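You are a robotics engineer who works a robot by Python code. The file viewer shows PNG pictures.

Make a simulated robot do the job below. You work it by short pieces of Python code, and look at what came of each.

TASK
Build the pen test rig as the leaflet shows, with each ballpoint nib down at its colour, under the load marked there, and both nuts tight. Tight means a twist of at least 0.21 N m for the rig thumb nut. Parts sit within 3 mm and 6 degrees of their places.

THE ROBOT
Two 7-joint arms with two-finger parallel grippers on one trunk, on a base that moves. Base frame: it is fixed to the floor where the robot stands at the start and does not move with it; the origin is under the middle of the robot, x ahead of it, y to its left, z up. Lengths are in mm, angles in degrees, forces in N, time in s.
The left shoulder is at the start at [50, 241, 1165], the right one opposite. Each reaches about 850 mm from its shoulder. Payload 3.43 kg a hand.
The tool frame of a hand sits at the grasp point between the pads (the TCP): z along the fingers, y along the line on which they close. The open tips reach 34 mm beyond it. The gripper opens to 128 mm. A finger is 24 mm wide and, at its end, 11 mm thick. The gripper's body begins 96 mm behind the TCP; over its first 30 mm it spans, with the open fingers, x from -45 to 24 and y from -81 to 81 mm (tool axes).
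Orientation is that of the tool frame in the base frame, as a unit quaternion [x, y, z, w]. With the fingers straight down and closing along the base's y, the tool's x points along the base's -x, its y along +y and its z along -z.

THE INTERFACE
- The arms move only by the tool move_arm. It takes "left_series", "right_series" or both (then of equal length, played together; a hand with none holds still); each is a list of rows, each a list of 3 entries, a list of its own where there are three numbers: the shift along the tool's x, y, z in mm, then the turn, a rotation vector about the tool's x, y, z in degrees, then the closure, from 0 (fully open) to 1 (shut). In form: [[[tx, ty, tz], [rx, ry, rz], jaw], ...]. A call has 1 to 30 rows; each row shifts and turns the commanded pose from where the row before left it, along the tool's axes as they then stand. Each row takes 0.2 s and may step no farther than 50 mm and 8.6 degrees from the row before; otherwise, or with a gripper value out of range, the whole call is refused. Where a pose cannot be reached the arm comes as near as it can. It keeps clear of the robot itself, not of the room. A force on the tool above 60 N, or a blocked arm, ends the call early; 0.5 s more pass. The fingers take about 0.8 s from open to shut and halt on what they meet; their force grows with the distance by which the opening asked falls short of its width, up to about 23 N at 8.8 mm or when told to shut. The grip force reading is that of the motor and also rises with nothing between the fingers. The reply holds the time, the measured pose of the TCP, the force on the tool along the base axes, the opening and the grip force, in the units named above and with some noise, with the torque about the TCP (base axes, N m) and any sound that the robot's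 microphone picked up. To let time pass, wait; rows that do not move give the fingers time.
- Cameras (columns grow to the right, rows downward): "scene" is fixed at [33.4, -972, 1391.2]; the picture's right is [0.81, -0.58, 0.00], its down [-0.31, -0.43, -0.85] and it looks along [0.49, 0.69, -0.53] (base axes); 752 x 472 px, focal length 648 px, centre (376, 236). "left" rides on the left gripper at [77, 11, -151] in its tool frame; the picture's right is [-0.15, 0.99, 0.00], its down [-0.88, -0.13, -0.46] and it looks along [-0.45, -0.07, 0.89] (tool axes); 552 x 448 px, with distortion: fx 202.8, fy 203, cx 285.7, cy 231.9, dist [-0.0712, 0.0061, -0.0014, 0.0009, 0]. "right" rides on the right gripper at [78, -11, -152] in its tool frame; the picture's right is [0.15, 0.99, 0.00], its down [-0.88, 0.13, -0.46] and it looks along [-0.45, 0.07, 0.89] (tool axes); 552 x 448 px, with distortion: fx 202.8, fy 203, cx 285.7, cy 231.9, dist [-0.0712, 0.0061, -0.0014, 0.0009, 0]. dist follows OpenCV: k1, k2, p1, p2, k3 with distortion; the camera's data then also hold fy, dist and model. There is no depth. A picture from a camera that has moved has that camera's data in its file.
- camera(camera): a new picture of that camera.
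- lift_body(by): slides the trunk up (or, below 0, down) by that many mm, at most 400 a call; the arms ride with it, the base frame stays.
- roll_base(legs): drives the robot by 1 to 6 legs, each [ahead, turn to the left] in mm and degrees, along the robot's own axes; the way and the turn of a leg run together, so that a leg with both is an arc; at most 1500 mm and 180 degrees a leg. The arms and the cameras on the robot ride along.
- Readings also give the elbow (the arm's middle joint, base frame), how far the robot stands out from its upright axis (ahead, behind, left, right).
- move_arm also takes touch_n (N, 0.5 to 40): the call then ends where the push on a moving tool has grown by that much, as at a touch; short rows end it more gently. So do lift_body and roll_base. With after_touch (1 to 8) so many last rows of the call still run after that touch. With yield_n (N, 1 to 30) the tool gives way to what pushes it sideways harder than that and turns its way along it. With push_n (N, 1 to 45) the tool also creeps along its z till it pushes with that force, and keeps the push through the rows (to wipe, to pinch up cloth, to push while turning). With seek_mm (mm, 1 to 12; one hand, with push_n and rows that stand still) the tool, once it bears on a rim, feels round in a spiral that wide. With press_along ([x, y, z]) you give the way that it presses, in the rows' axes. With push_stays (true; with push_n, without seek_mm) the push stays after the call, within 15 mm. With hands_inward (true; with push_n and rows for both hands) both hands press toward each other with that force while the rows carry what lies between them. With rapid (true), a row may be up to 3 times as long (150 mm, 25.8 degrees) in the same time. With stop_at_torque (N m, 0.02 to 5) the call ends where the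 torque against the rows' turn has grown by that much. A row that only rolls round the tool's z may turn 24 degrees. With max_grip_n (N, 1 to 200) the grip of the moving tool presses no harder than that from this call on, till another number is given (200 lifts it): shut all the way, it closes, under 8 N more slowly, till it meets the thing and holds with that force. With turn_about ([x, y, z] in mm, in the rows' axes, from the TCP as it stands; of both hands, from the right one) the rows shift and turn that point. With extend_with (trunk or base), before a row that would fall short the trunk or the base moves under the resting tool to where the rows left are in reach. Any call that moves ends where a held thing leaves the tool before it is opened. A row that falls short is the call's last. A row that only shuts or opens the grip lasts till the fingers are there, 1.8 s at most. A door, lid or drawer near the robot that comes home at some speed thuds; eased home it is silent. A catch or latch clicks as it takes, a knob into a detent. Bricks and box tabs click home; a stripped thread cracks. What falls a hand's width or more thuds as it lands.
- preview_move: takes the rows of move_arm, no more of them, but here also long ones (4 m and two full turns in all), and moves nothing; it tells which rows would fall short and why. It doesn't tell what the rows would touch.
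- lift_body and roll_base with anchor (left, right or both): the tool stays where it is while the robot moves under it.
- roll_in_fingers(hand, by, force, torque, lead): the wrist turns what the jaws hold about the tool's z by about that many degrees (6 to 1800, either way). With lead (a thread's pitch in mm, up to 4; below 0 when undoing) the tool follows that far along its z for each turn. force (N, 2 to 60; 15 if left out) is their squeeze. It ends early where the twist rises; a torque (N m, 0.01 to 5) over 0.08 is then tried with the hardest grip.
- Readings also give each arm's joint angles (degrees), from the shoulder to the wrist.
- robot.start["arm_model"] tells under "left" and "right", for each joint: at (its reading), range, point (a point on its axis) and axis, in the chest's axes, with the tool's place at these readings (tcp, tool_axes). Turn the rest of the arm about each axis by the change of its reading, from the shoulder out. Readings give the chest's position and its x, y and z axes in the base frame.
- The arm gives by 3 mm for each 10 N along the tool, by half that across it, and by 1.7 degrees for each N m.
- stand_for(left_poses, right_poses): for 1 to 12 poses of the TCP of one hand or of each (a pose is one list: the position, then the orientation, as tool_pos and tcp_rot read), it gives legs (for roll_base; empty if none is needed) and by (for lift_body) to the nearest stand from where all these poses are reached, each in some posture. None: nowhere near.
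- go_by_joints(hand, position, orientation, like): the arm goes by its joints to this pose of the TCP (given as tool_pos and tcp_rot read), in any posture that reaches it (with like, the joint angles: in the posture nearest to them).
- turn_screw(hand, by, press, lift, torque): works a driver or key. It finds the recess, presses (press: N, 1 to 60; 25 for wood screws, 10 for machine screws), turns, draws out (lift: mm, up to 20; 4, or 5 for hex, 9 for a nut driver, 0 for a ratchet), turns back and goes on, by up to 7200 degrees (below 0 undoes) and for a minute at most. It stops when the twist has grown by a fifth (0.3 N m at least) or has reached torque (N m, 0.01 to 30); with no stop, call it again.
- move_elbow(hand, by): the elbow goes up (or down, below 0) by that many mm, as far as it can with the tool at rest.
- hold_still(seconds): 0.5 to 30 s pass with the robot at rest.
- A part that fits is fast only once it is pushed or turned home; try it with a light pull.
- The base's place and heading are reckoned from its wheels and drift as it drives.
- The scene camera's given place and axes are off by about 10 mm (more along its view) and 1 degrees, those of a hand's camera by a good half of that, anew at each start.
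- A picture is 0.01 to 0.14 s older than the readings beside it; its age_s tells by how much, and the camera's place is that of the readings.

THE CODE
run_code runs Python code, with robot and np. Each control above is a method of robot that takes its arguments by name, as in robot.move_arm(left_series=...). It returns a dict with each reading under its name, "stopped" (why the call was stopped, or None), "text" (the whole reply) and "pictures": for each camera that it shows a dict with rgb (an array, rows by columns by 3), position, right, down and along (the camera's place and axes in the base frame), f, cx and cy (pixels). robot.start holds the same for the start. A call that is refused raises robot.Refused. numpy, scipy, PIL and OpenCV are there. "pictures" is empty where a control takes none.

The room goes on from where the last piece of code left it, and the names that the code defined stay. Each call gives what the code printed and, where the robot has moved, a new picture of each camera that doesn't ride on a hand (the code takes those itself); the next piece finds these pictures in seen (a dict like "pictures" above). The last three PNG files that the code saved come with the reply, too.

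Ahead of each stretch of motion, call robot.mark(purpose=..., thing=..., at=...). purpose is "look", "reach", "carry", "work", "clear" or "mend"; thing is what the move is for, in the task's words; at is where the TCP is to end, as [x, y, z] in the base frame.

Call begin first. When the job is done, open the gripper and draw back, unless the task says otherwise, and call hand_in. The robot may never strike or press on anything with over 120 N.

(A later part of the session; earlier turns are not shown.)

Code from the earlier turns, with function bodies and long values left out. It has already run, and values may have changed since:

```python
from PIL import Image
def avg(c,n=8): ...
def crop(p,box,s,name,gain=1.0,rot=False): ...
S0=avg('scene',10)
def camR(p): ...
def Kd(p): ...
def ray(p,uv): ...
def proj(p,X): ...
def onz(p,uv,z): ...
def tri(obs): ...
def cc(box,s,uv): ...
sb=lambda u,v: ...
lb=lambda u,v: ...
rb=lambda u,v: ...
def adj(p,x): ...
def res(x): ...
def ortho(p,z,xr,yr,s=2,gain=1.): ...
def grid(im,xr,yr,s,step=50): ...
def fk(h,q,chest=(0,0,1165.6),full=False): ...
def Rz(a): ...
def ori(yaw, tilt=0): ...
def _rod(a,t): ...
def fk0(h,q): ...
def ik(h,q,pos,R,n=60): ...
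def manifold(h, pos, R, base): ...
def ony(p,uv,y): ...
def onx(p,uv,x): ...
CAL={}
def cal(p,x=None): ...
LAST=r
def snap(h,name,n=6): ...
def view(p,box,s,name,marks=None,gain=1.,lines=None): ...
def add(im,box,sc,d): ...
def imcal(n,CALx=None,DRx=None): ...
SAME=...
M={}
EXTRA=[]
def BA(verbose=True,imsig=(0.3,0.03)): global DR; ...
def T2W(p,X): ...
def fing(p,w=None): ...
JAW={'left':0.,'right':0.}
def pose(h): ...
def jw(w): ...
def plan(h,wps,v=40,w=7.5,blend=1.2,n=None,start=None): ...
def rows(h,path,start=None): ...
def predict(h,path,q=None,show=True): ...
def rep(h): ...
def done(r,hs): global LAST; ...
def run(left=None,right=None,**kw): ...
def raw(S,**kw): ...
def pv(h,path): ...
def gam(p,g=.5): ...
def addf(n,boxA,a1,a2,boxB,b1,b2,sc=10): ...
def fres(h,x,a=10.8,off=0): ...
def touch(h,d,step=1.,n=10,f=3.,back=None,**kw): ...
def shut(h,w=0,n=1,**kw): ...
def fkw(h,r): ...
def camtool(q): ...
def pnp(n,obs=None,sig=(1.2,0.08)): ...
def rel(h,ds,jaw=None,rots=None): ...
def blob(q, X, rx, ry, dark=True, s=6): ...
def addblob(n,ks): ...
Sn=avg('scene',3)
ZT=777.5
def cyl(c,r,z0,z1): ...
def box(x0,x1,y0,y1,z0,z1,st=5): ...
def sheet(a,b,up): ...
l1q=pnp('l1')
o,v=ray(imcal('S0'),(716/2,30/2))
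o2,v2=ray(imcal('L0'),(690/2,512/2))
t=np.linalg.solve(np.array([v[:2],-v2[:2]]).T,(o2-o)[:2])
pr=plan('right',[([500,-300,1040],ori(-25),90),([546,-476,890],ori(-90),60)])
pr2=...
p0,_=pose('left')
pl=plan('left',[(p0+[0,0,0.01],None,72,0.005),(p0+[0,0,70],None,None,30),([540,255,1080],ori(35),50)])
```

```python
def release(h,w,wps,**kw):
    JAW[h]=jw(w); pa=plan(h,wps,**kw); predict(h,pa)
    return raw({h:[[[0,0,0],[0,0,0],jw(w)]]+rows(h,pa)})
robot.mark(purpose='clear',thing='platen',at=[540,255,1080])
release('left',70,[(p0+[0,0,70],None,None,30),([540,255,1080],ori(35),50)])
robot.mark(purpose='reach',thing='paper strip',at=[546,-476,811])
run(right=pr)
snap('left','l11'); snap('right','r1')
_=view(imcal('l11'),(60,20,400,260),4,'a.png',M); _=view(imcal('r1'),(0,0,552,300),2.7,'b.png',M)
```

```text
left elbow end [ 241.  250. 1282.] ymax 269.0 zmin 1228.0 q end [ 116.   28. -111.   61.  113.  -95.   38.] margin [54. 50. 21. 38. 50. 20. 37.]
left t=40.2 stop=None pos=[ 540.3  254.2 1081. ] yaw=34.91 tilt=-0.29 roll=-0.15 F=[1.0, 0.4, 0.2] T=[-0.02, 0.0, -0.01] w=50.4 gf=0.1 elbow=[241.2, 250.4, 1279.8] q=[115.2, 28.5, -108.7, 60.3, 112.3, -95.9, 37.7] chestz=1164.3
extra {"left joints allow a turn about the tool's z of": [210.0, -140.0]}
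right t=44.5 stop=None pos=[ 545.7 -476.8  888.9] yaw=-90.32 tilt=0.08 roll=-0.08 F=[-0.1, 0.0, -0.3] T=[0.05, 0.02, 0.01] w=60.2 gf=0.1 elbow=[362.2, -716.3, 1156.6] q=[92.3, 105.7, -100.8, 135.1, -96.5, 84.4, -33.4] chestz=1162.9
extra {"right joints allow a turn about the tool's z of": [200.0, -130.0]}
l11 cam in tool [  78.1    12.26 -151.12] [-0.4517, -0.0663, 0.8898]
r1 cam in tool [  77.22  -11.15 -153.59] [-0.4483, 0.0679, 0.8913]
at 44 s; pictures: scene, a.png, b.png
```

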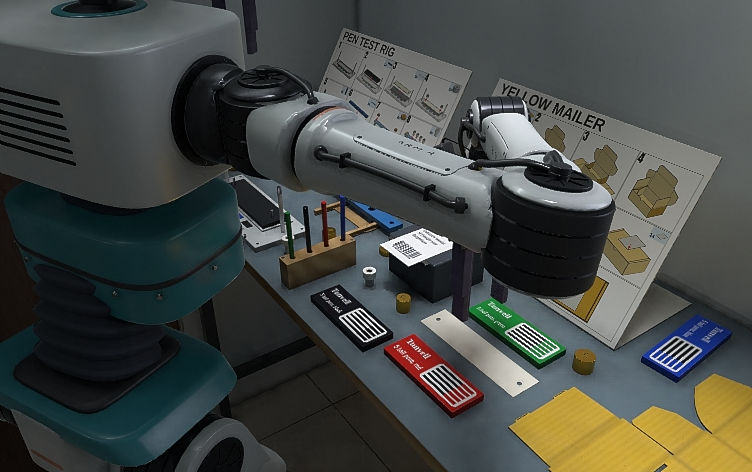

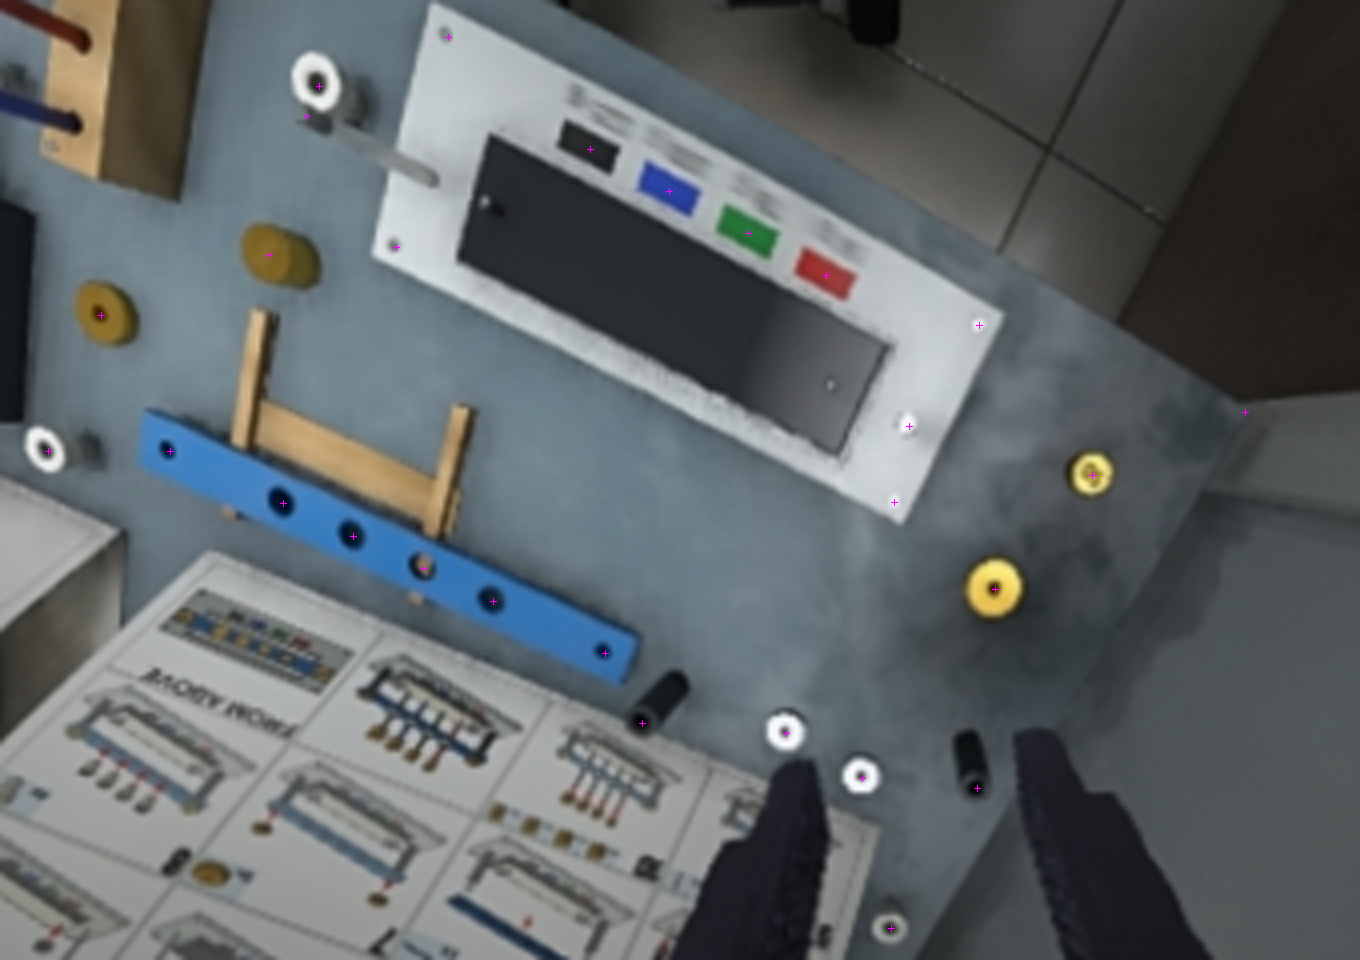

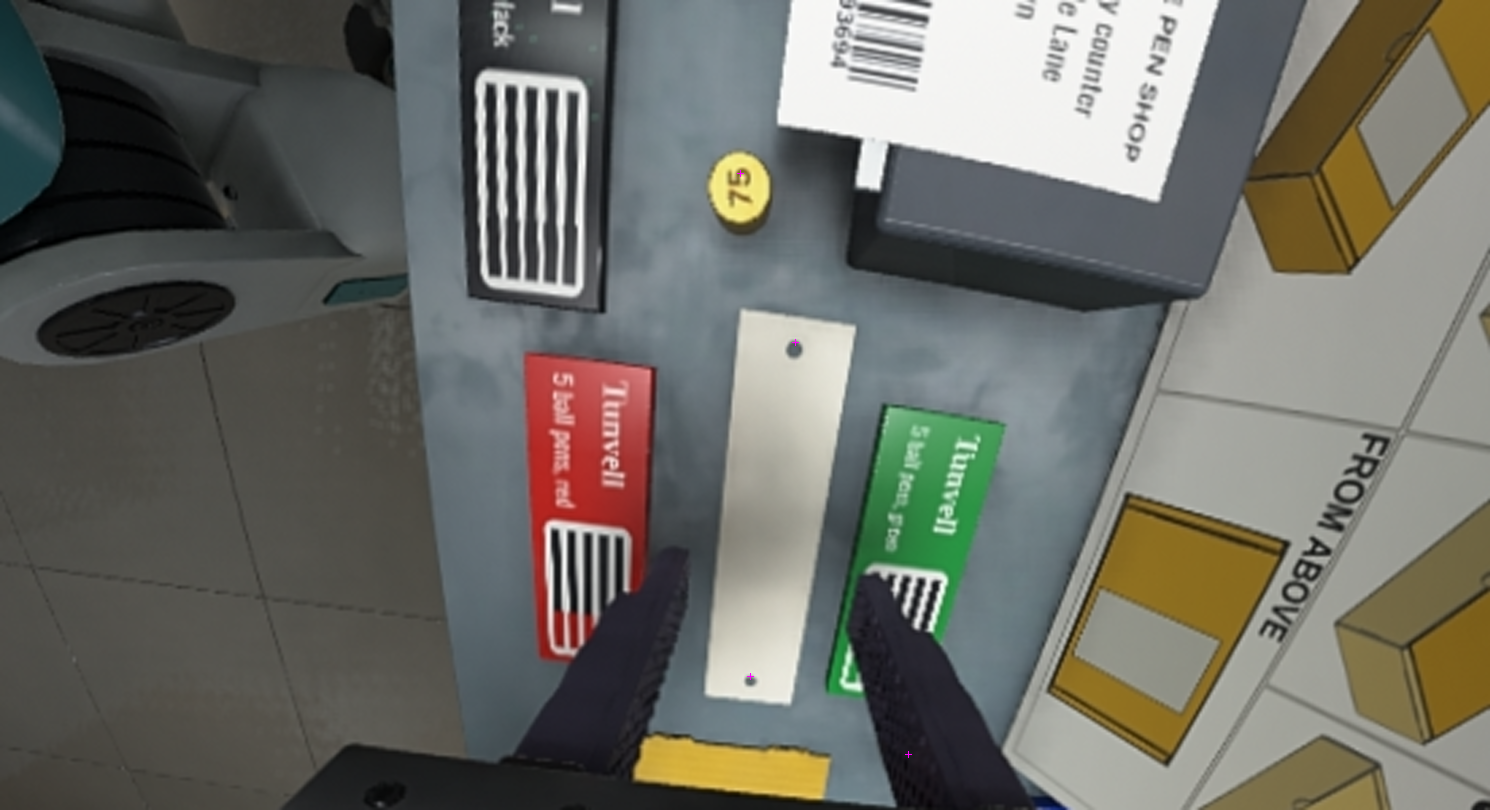

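```python
add('l11',(60,20),4,dict(scr_FR=(445,34),scr_BR=(393,245),scr_FL=(977,324),scr_BL=(893,501),black=(588,147),blue=(668,189),green=(747,232),red=(825,273),barR=(167,450),h3=(281,501),h2=(351,535),h1=(421,567),h0=(491,599),barL=(603,651),bushB=(316,82),bushC=(45,450),bushD=(890,927),col1=(861,775),col2=(786,732),nutL=(994,588),nutR=(99,313),wL=(1091,474),sp1=(976,786),sp2=(640,721),postL=(906,424),wC=(265,252)))
a=view(gam(imcal('r1'),.7),(185,40,385,275),5,'a.png')
b=view(gam(imcal('Ra'),.7),(85,55,225,195),7,'b.png')
c=view(imcal('S0'),(370,280,570,425),6,'c.png',gain=1.3)
```

```text
at 44 s; pictures: a.png, b.png, c.png
```

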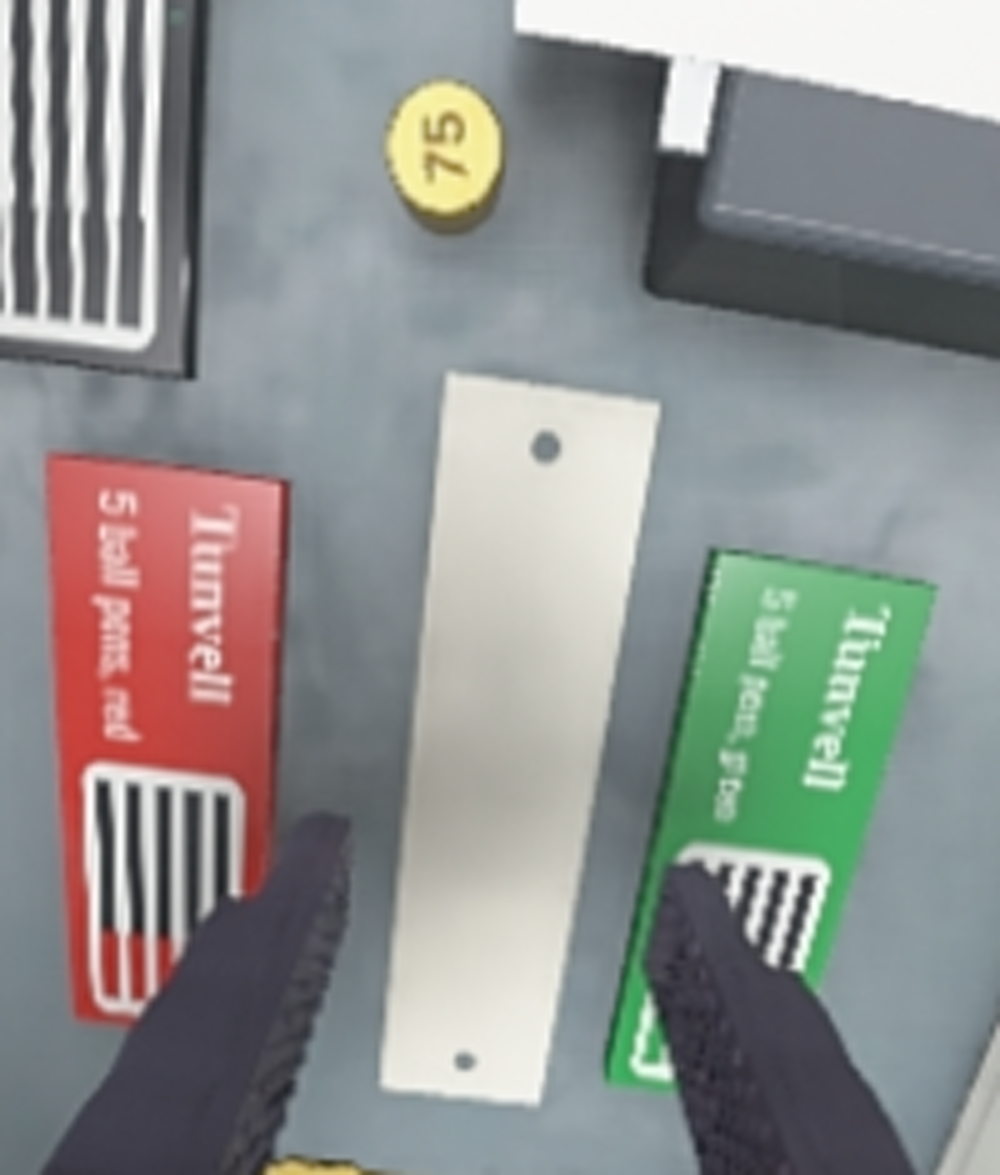

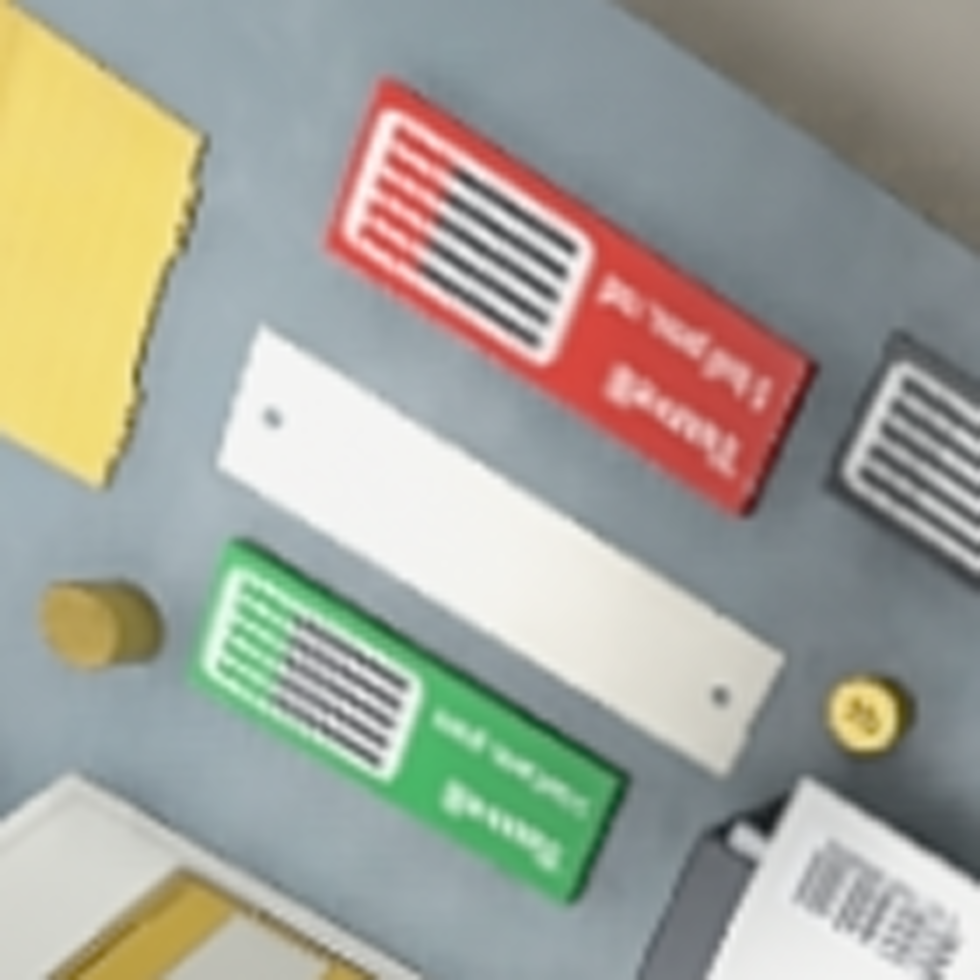

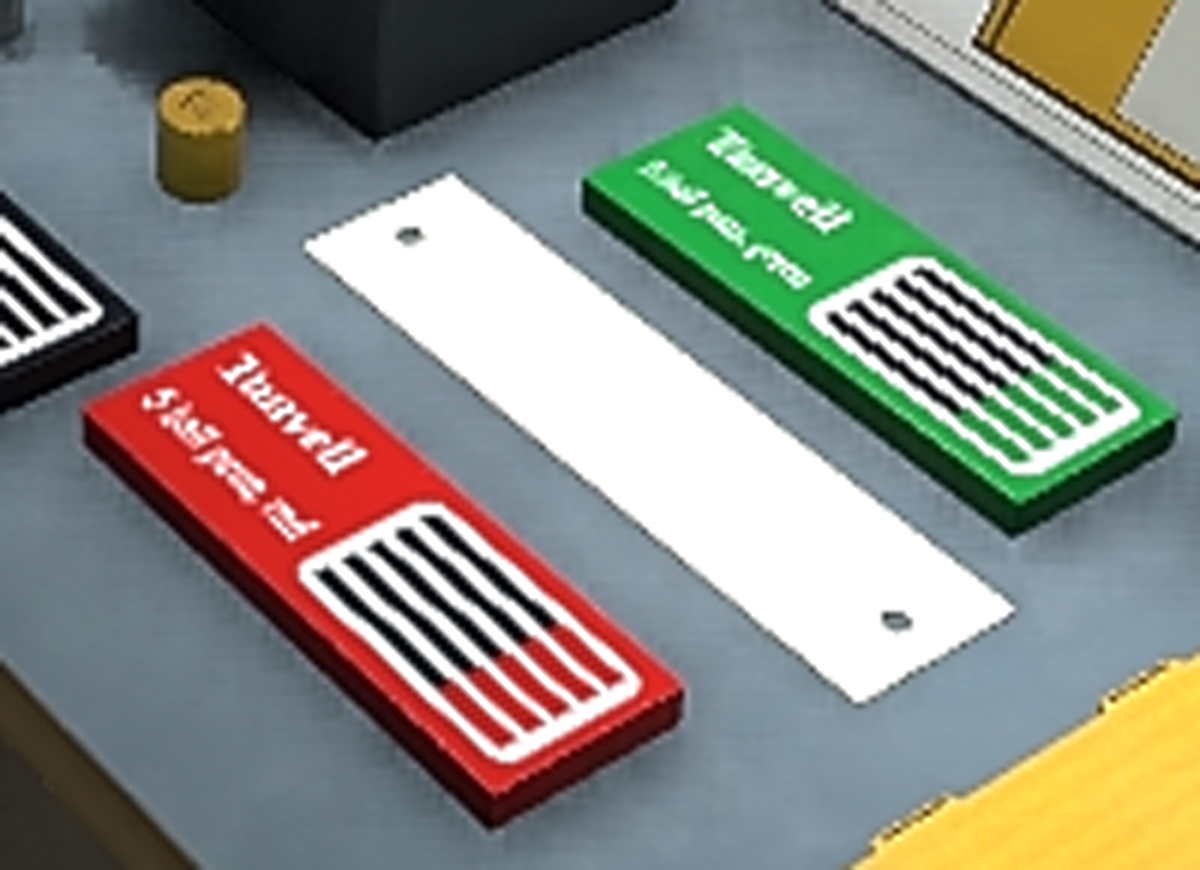

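```python
add('r1',(185,40),5,dict(padL=(545,447),padR=(464,1061),wB=(444,148),pFL=(447,372),pBL=(660,404),pFR=(381,1088),pBR=(540,1106),rFL=(48,454),rBL=(286,481),rFR=(76,1021),gFL=(714,551),gBL=(936,587),gFR=(612,1084)))
add('Ra',(85,55),7,dict(padL=(721,695),padR=(273,418),wB=(863,714),wD=(80,625),pFL=(785,657),pBL=(725,779),pFR=(263,323),pBR=(218,467),rFL=(808,364),rBL=(736,516),rFR=(379,80),gFL=(617,783),gBL=(567,904),gFR=(228,550)))
add('S0',(370,280),6,dict(padL=(410,235),padR=(896,620),wB=(202,105),pFL=(302,246),pBL=(452,171),pFR=(859,705),pBR=(1016,608),rFL=(83,409),rBL=(264,322),rFR=(493,795),gFL=(582,180),gBL=(738,103),gFR=(1016,503)))
addf('r1',(185,40),(350,817),None,(185,40),(667,866),(642,962),5)
SAME[7]=['padL','padR','pFL','pBL','pFR','pBR']; SAME.append(['rFL','rBL','rFR','gFL','gBL','gFR'])
BA(imsig=(.8,0.04))
for k in SAME[7]+SAME[-1]+['wB','wD','black','postL','postR','col1','col2']: print(k,M[k])
print(fres('right',CAL['right'],11).round(1).tolist())
q=pnp('r1'); print(camtool(q)[0],pose('right')[0],fkw('right',LAST)[0])
```

```text
cost 82.35284508984142 {'left': array([ -3.36,   1.68, -11.75,   0.07,  -0.04,  -0.41]), 'right': array([-1.49,  1.22,  1.32,  0.96,  0.45,  0.44]), 'scene': array([  1.68,  -1.84, -21.06,   0.57,  -1.05,  -0.2 ])} [ 0.94 -5.01 -0.08]
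L0 [ 0.05 -0.02 -0.25 -0.16  0.04  0.06] rms 0.27 [('wD', [-1.0, 0.1])]
La [-0.25  0.84  0.76  0.01  0.01  0.  ] rms 0.17 []
R0 [ 0.05 -0.44  1.02 -0.   -0.02 -0.07] rms 0.27 []
Ra [-0.65  0.86  0.2   0.01  0.01  0.02] rms 0.23 []
S0 [-0.23 -0.53  0.51  0.02 -0.01  0.03] rms 0.27 [('postL', [-0.1, -1.7])]
l1 [ 0.47 -0.93 -0.13 -0.01 -0.01 -0.  ] rms 0.14 []
l11 [ 0.29  0.64 -0.2   0.02 -0.    0.01] rms 0.14 []
l2 [ 0.02 -0.63  0.28 -0.    0.   -0.02] rms 0.14 []
l3 [ 0.26  0.5  -0.04  0.   -0.    0.  ] rms 0.1 []
l4 [-0.59 -1.16 -0.05 -0.    0.01  0.  ] rms 0.12 []
l5 [ 0.56 -0.44  0.07 -0.01 -0.    0.  ] rms 0.12 []
l6 [ 0.61 -1.98 -0.23 -0.01 -0.01  0.  ] rms 0.12 []
l9 [-0.82  0.13 -0.11  0.    0.01 -0.  ] rms 0.07 []
r1 [-0.1   1.84 -0.48  0.01  0.   -0.01] rms 0.15 []
padL [ 544.68 -392.24  776.76]
padR [ 546.83 -562.31  776.76]
pFL [ 519.85 -379.46  776.67]
pBL [ 569.89 -379.06  776.83]
pFR [ 521.9  -575.9   776.57]
pBR [ 572.11 -575.15  776.74]
rFL [ 431.38 -408.2   786.79]
rBL [ 486.13 -407.63  786.78]
rFR [ 432.51 -557.83  786.79]
gFL [ 587.52 -408.94  786.72]
gBL [ 642.5  -408.43  786.78]
gFR [ 590.34 -557.53  786.71]
wB [ 515.61 -341.26  799.01]
wD [ 641.17 -589.67  798.27]
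black [420.58  26.14 789.08]
postL [462.24 211.67 880.97]
postR [463.2  -38.54 880.99]
col1 [643.47 273.23 788.42]
col2 [638.2  221.08 788.35]
[[0.3, 0.3], [-0.9, -1.2], [-0.3, -0.2], [-0.1, 0.5], [1.0, 1.5], [-0.7, -0.2], [-0.2, 0.6]]
r1 corr [-0.07  1.76 -0.52  0.03  0.01 -0.04] rms 0.14
[ 545.8  -475.12  889.64] [ 545.7 -476.8  888.9] [ 545.44 -476.24  888.99]
at 44 s; pictures: none, as the robot has not moved
```

```python
p0,_=pose('right'); est=np.array([545.7,-475.8,889.3]); d=p0-est
pa=plan('right',[(np.array([544.8,-477.3,840])+d,ori(-89.28),58,25),(np.array([544.8,-477.3,816])+d,None,None,15)]); predict('right',pa); run(right=pa)
snap('right','r2'); _=view(gam(imcal('r2'),.7),(150,0,450,290),4,'a.png',M)
```

```text
right elbow end [ 383. -708. 1158.] ymax -708.0 zmin 1157.0 q end [  86.  102. -112.  131. -107.   70.  -32.] margin [ 79.  42.  35.   9.  57.  32. 138.]
right t=46.0 stop=None pos=[ 544.6 -478.7  816.4] yaw=-89.03 tilt=0.16 roll=-0.00 F=[-0.8, -0.3, -0.9] T=[0.01, -0.01, 0.0] w=58.4 gf=0.0 elbow=[385.1, -710.8, 1161.5] q=[83.9, 101.4, -110.1, 131.3, -107.2, 70.0, -31.6] chestz=1163.0
extra {"right joints allow a turn about the tool's z of": [200.0, -140.0]}
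r2 cam in tool [  77.58  -11.88 -153.12] [-0.452, 0.0682, 0.8894]
at 46 s; pictures: scene, a.png
```

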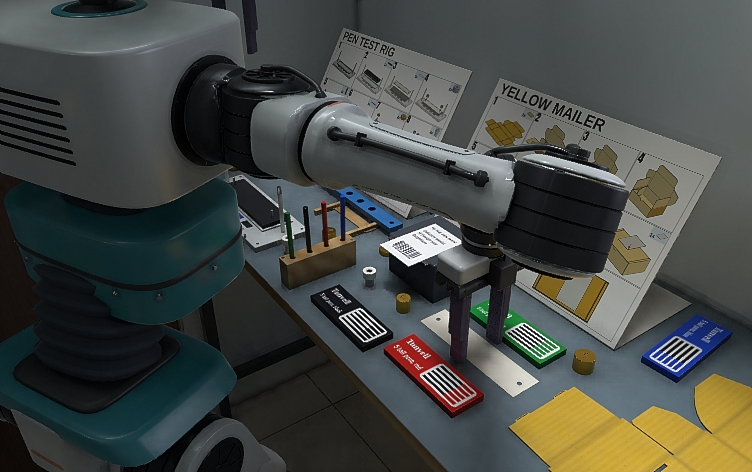

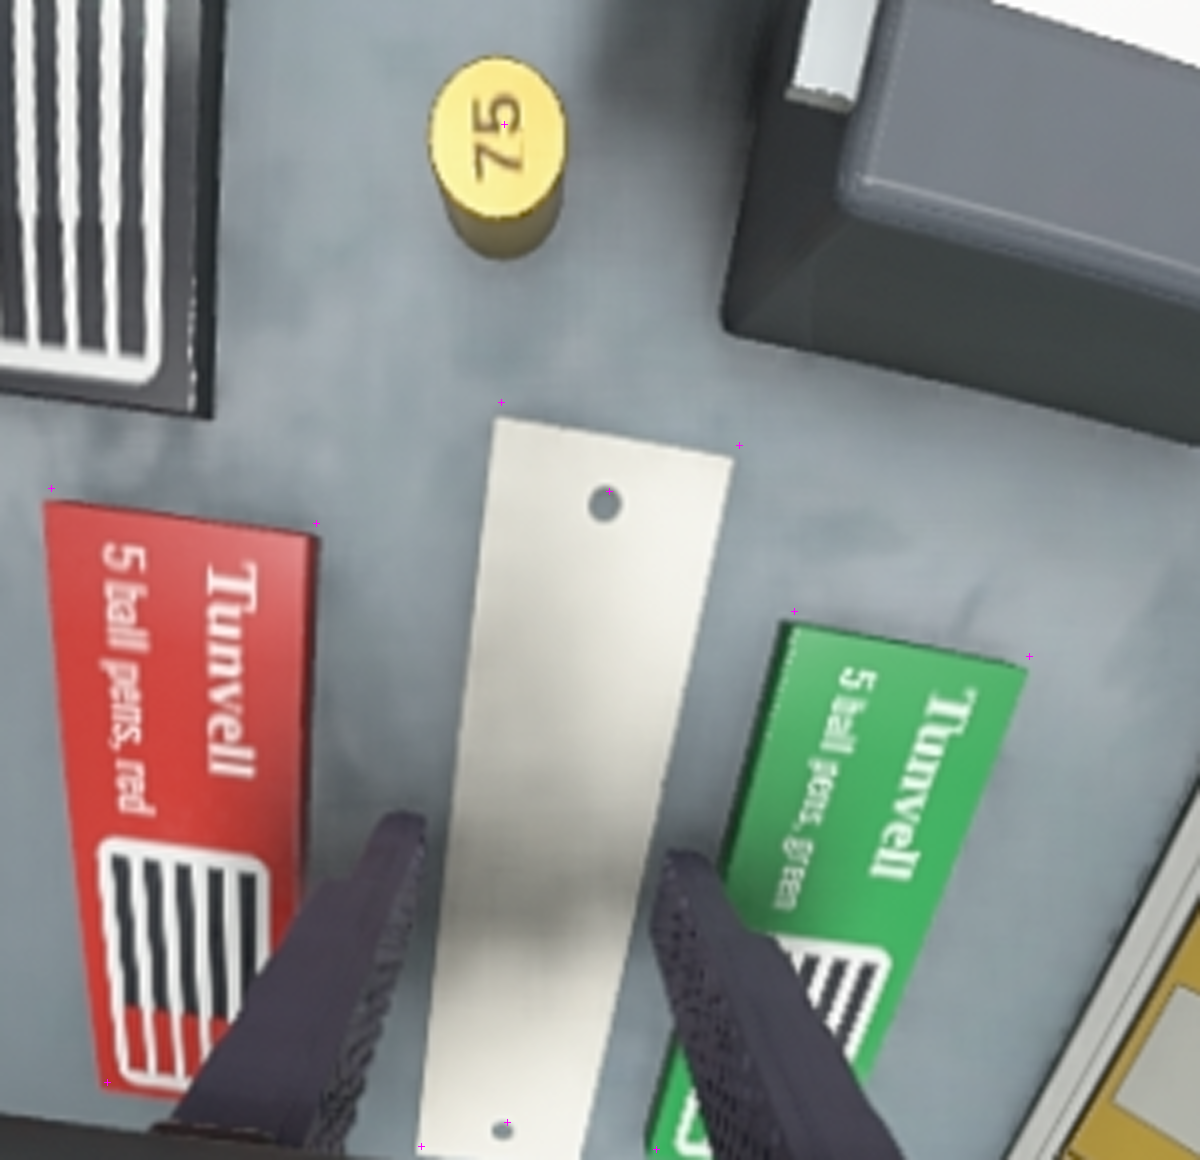

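```python
add('r2',(150,0),4,dict(padL=(604,503),padR=(502,1131),wB=(498,137),pFL=(496,416),pBL=(735,459),pFR=(417,1155),rFL=(44,502),rBL=(311,536),rFR=(103,1092),gFL=(792,624),gBL=(1028,669)))
addf('r2',(150,0),(426,815),None,(150,0),(667,852),(648,922),4)
BA(verbose=False,imsig=(1,0.04)); q=pnp('r2',sig=(2,.08)); e=camtool(q)[0]; print(e,pose('right')[0],fkw('right',LAST)[0],(M['padL']+M['padR'])/2)
dy=(M['padL']+M['padR'])[1]/2-e[1]
r=raw({'right':rel('right',[[0,np.clip(dy,-2,2),-2],[0,0,0],[0,0,0],[0,0,0],[0,0,0]])},push_n=7)
```

```text
cost 86.32816301780522 {'left': array([ -3.17,   1.7 , -11.88,   0.07,  -0.09,  -0.4 ]), 'right': array([-1.16,  1.31,  1.16,  0.94,  0.38,  0.43]), 'scene': array([  0.89,  -1.7 , -22.51,   0.57,  -0.99,  -0.22])} [ 0.62 -4.86 -0.09]
r2 corr [ 0.23  1.95 -1.34 -0.02  0.    0.03] rms 0.1
[ 544.42 -477.25  816.26] [ 544.6 -478.7  816.4] [ 544.34 -477.68  816.04] [ 545.39 -478.14  776.94]
right t=47.2 stop=None pos=[ 544.9 -478.6  814.6] yaw=-89.03 tilt=0.16 roll=-0.00 F=[0.0, -0.9, 5.8] T=[0.05, 0.13, 0.03] w=58.4 gf=0.1 elbow=[384.5, -707.7, 1163.0] q=[83.5, 101.3, -110.2, 130.9, -107.3, 69.5, -31.8] chestz=1162.9
extra {"right joints allow a turn about the tool's z of": [200.0, -140.0]}
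at 47 s; pictures: scene
```

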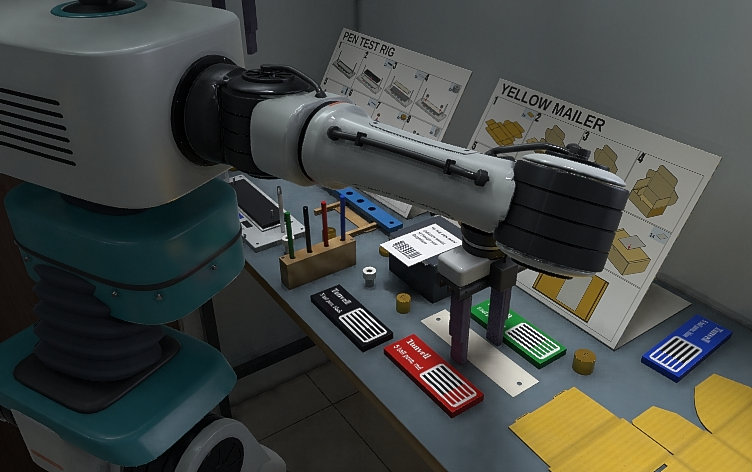

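```python
S=rel('right',[[0,0,0]]*2,rots=[[0,.25,0]])+[[[0,0,0],[0,0,0],1.0]]*2
r=raw({'right':S},push_n=5,max_grip_n=6)
snap('right','r3'); _=view(gam(imcal('r3'),.7),(150,0,450,290),4,'a.png',M)
Sn=avg('scene',3); _=view(Sn,(410,290,550,405),8,'b.png',gain=1.2)
```

```text
right t=49.0 stop=None pos=[ 544.4 -478.7  814.6] yaw=-89.03 tilt=0.08 roll=0.08 F=[0.2, -0.3, 5.4] T=[0.01, 0.1, 0.0] w=49.6 gf=6.5 elbow=[384.2, -708.1, 1164.8] q=[83.4, 101.5, -110.2, 130.9, -107.2, 69.3, -32.0] chestz=1163.0
extra {"right joints allow a turn about the tool's z of": [200.0, -140.0]}
r3 cam in tool [  76.88  -10.68 -151.12] [-0.4496, 0.0638, 0.8909]
at 49 s; pictures: scene, a.png, b.png
```

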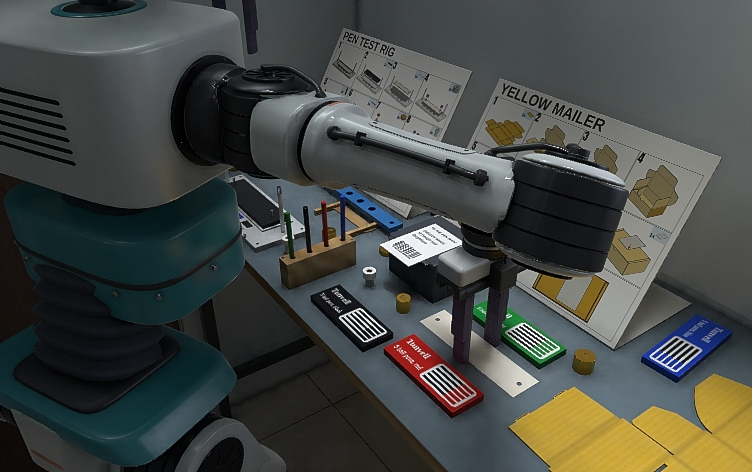

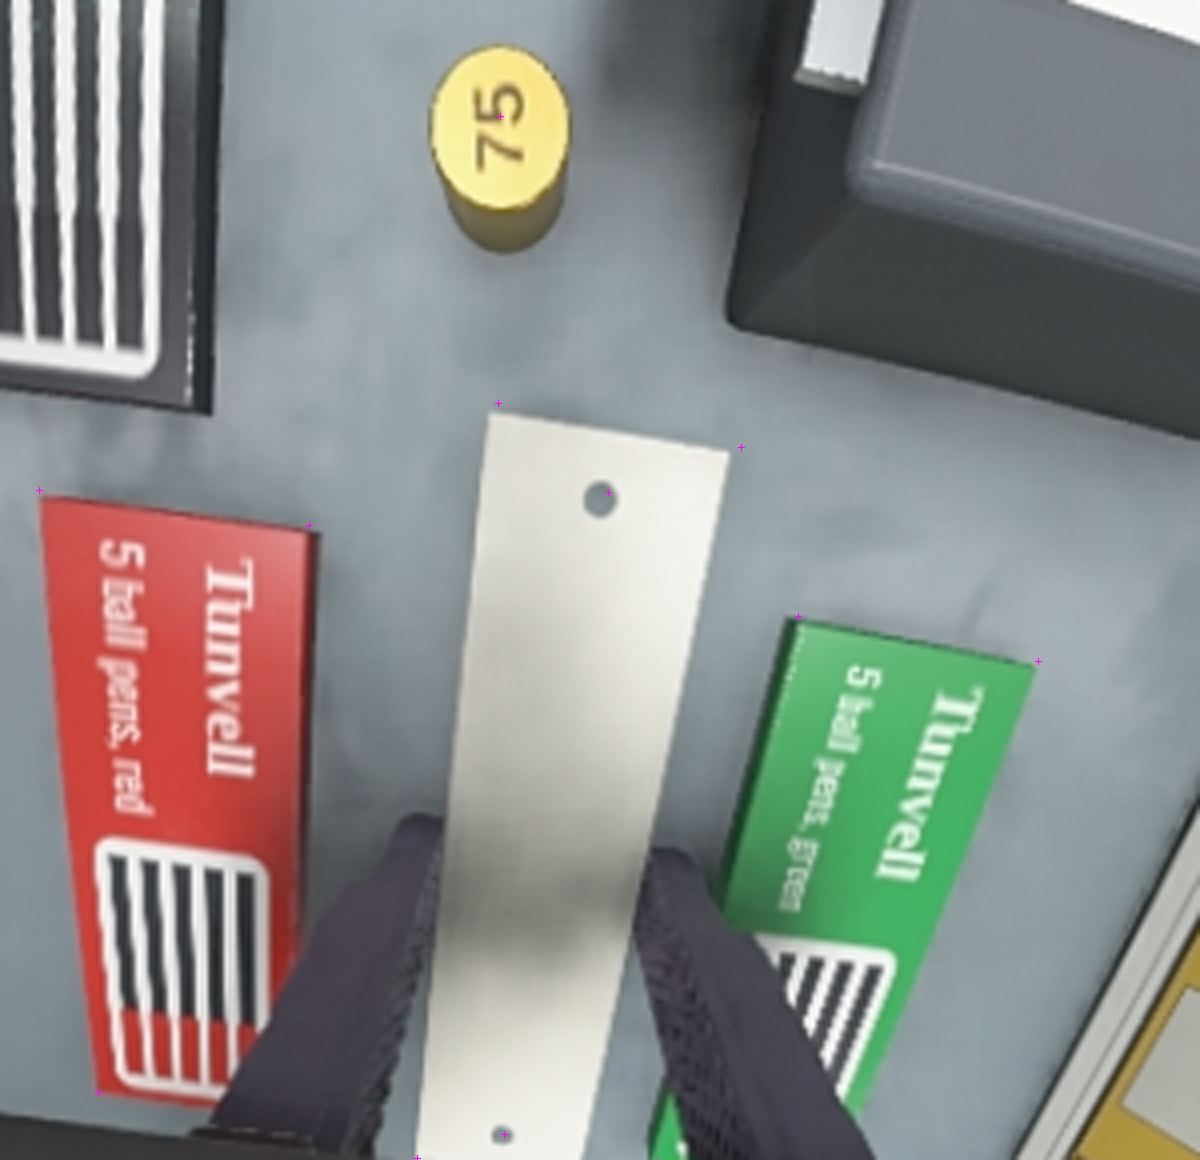

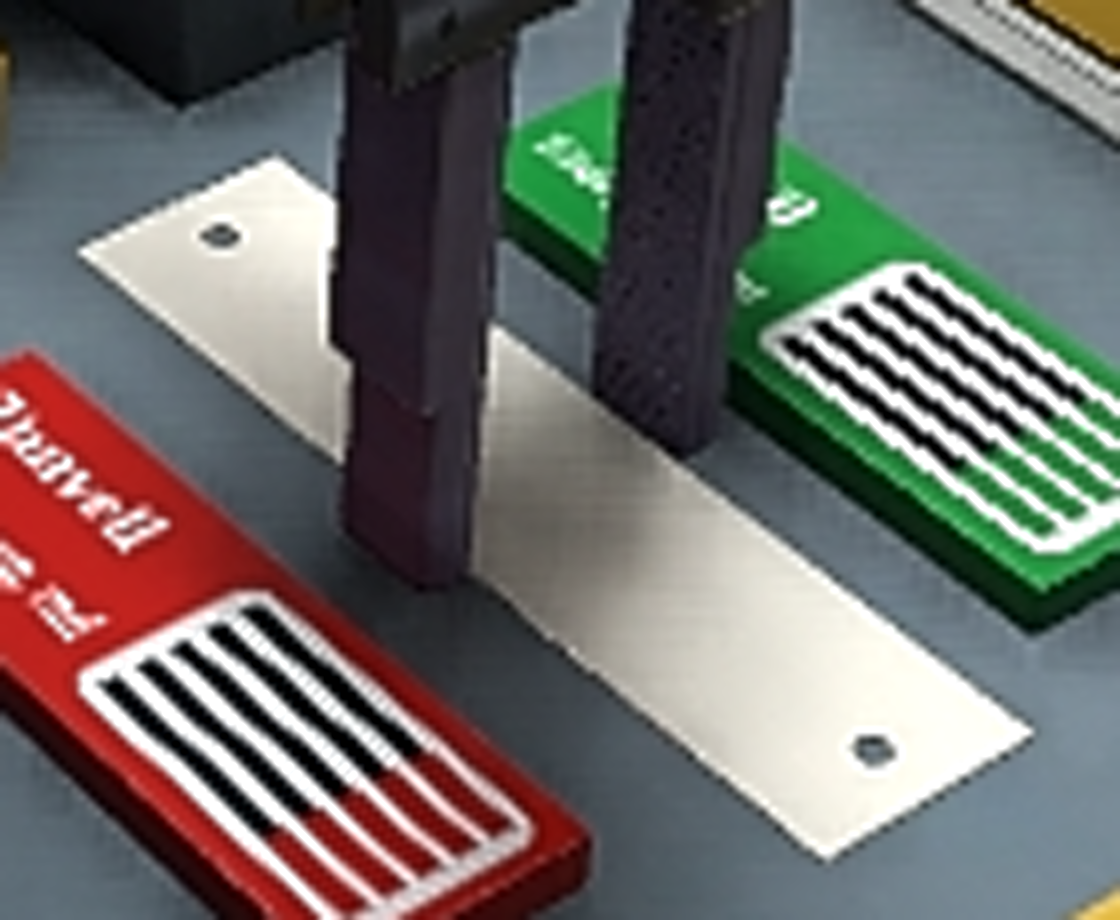

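```python
robot.mark(purpose='carry',thing='paper strip',at=[462.7,87,838])
r=raw({'right':rel('right',[[0,0,2],[0,0,4],[0,0,8],[0,0,14],[0,0,18],[0,0,14]])})
snap('right','r4'); _=view(gam(imcal('r4'),.7),(150,0,450,290),4,'a.png',M)
Sn=avg('scene',3); _=view(Sn,(410,250,550,405),6,'b.png',gain=1.2)
```

```text
right t=50.7 stop=None pos=[ 544.9 -479.7  872.2] yaw=-89.03 tilt=0.08 roll=0.08 F=[0.2, 1.0, -0.6] T=[0.01, -0.02, 0.02] w=49.6 gf=6.4 elbow=[366.8, -714.6, 1164.3] q=[86.8, 105.7, -100.0, 134.7, -98.7, 80.0, -34.7] chestz=1162.9
extra {"right joints allow a turn about the tool's z of": [200.0, -130.0]}
r4 cam in tool [  77.59  -11.57 -154.03] [-0.4493, 0.0656, 0.8909]
at 51 s; pictures: scene, a.png, b.png
```

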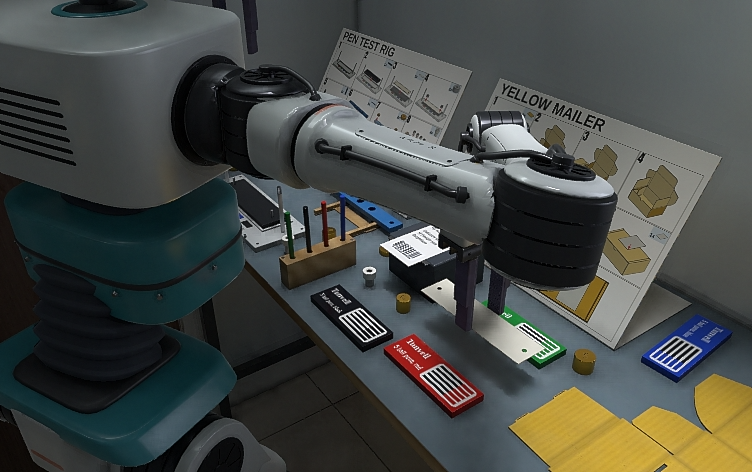

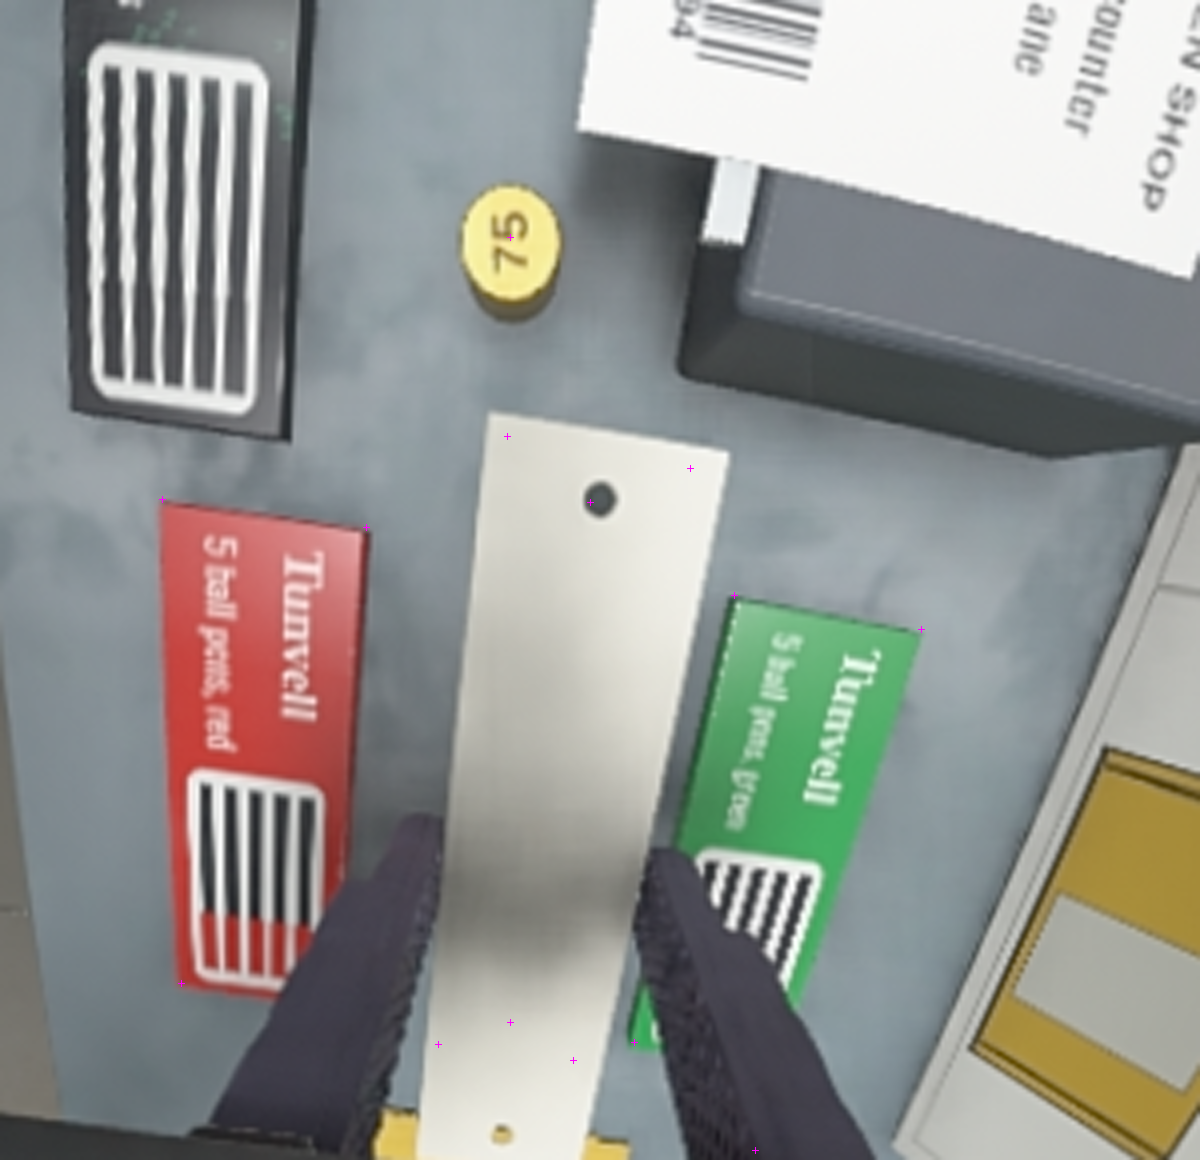

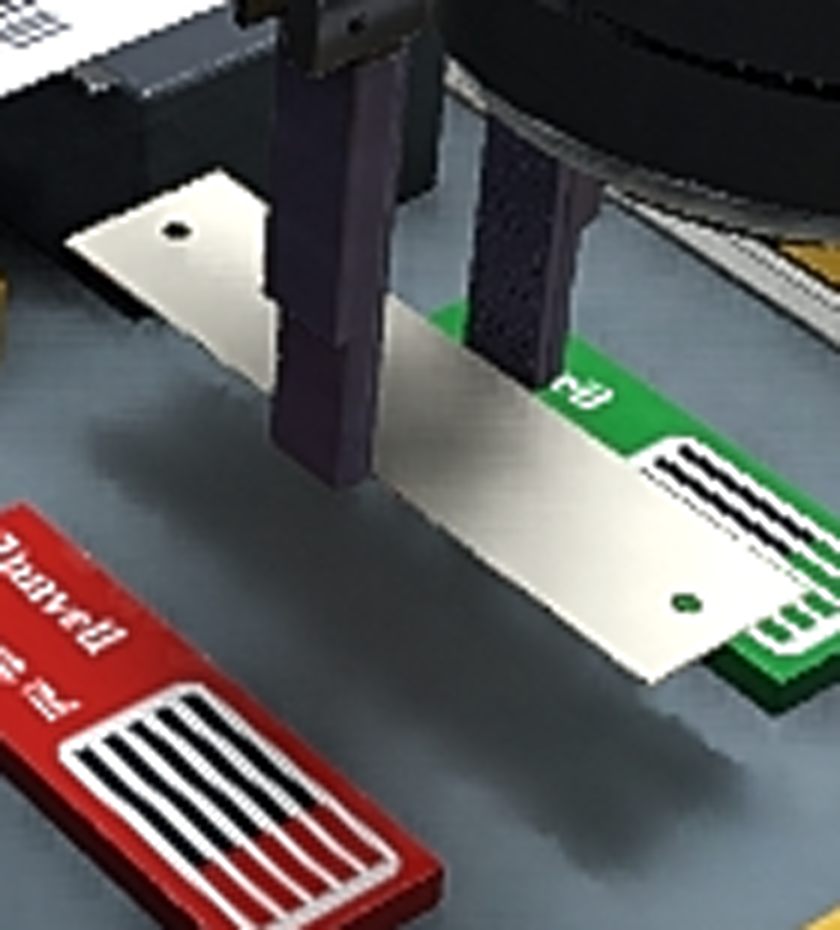

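```python
add('r3',(150,0),4,dict(wB=(500,127),rFL=(39,496),rBL=(310,532),rFR=(99,1094),gFL=(797,621),gBL=(1036,667)))
add('r4',(150,0),4,dict(wB=(511,243),rFL=(160,503),rBL=(365,530),rFR=(178,986),gFL=(734,599),gBL=(923,632)))
EXTRA[:]=[lambda C,X:fres('left',C['left'],11).ravel()/1.,lambda C,X:fres('right',C['right'],11).ravel()/1.,lambda C,X:(X['padL'][2]-780.0)/.15]
BA(verbose=False,imsig=(1,0.04))
print(fres('left',CAL['left'],11).round(1).tolist(),fres('right',CAL['right'],11).round(1).tolist())
for k in ['padL','padR','black','red','postL','postR','col1','col2','h0','sp2','red_top']: print(k,M[k])
ZT=779.7
q=pnp('r3',sig=(1.5,.08)); e,eR=camtool(q); print(e)
HP=[eR.T@(onz(q,cc((150,0),4,u),780)-e) for u in ((600,499),(502,1135))]; print('holes in tool',HP)
pa=plan('right',[([548,-465,955],None,None,35),([540,-150,968],None,None,45),([485,75,945],ori(-89.8),None,40),([462.7,87,900],None,None,30),([462.7,87,866],None,None,20)],blend=1.6); predict('right',pa); pv('right',pa); print(len(pa))
```

```text
cost 88.31662965841421 {'left': array([ -3.08,   1.78, -13.52,   0.06,  -0.12,  -0.44]), 'right': array([-1.08,  1.32, -0.64,  0.9 ,  0.36,  0.38]), 'scene': array([  0.85,  -3.19, -21.57,   0.58,  -0.99,  -0.29])} [ 1.1  -5.24 -0.1 ]
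[[0.5, -0.3], [0.7, -0.3], [-0.3, 0.3], [-0.4, 0.1], [0.7, -0.0], [0.7, -0.5], [-1.0, 0.1], [-0.4, 0.8], [0.7, 0.2], [0.4, -0.4], [-0.9, 1.2], [-0.5, 1.6]] [[0.9, 0.3], [-0.3, -1.5], [-1.0, -0.3], [-0.7, 0.3], [1.3, 1.5], [-1.1, -0.2], [-0.5, 0.4], [0.7, 1.2], [-0.4, -0.2], [-0.0, 2.1]]
padL [ 544.23 -393.14  779.97]
padR [ 546.23 -562.84  779.86]
black [420.49  25.3  790.92]
red [419.7  145.03 790.85]
postL [462.05 210.85 882.86]
postR [462.92 -39.3  882.92]
col1 [643.31 272.31 790.46]
col2 [638.04 220.18 790.39]
h0 [637.65  45.46 799.65]
sp2 [645.14 150.78 848.09]
red_top [ 473.06 -180.43  912.28]
r3 corr [-0.1   0.44  0.84 -0.   -0.01  0.01] rms 0.09
[ 544.37 -479.01  814.36]
holes in tool [array([85.57,  0.05, 34.44]), array([-83.41,  -0.17,  34.28])]
right elbow end [ 517. -207. 1136.] ymax -207.0 zmin 1136.0 q end [ 85. -12. -96.  66. -92.  84.  14.] margin [ 75.  11.  49.   7.  67.  20. 137.]
preview every row is in reach
21
at 51 s; pictures: scene
```

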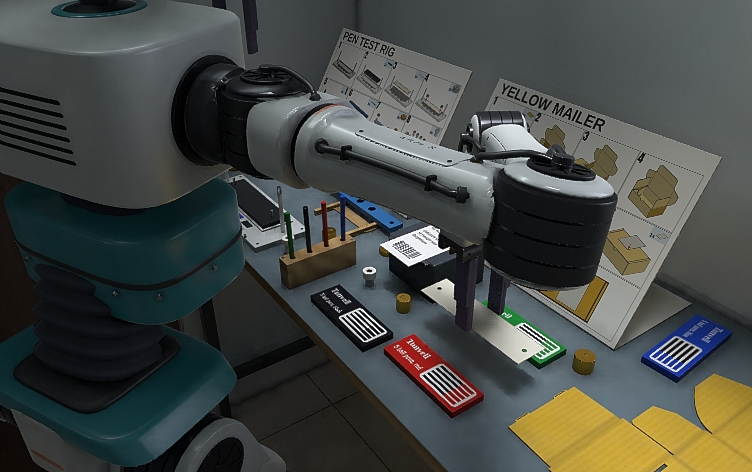

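```python
pa=plan('right',[([548,-465,955],None,None,35),([540,-150,968],None,None,45),([485,75,945],ori(-89.8),None,40),([462.5,85.3,900],None,None,30),([462.5,85.3,866],None,None,20)],blend=1.6)
run(right=pa); snap('right','r5'); snap('left','l12')
_=view(gam(imcal('r5'),.8),(150,0,450,290),4,'a.png',M); _=view(gam(imcal('l12'),.8),(100,20,320,190),6,'b.png',M)
```

```text
right t=55.4 stop=None pos=[462.1  85.4 867.9] yaw=-89.68 tilt=-0.24 roll=-0.08 F=[-0.6, -0.3, -1.1] T=[-0.02, -0.03, 0.03] w=49.6 gf=6.5 elbow=[520.2, -209.2, 1138.2] q=[86.2, -11.0, -96.2, 66.9, -91.2, 83.2, 14.4] chestz=1161.0
extra {"right joints allow a turn about the tool's z of": [150.0, -180.0]}
r5 cam in tool [  78.41  -11.17 -152.55] [-0.4505, 0.0654, 0.8904]
l12 cam in tool [  78.92   11.62 -151.22] [-0.4518, -0.0664, 0.8898]
at 55 s; pictures: scene, a.png, b.png
```

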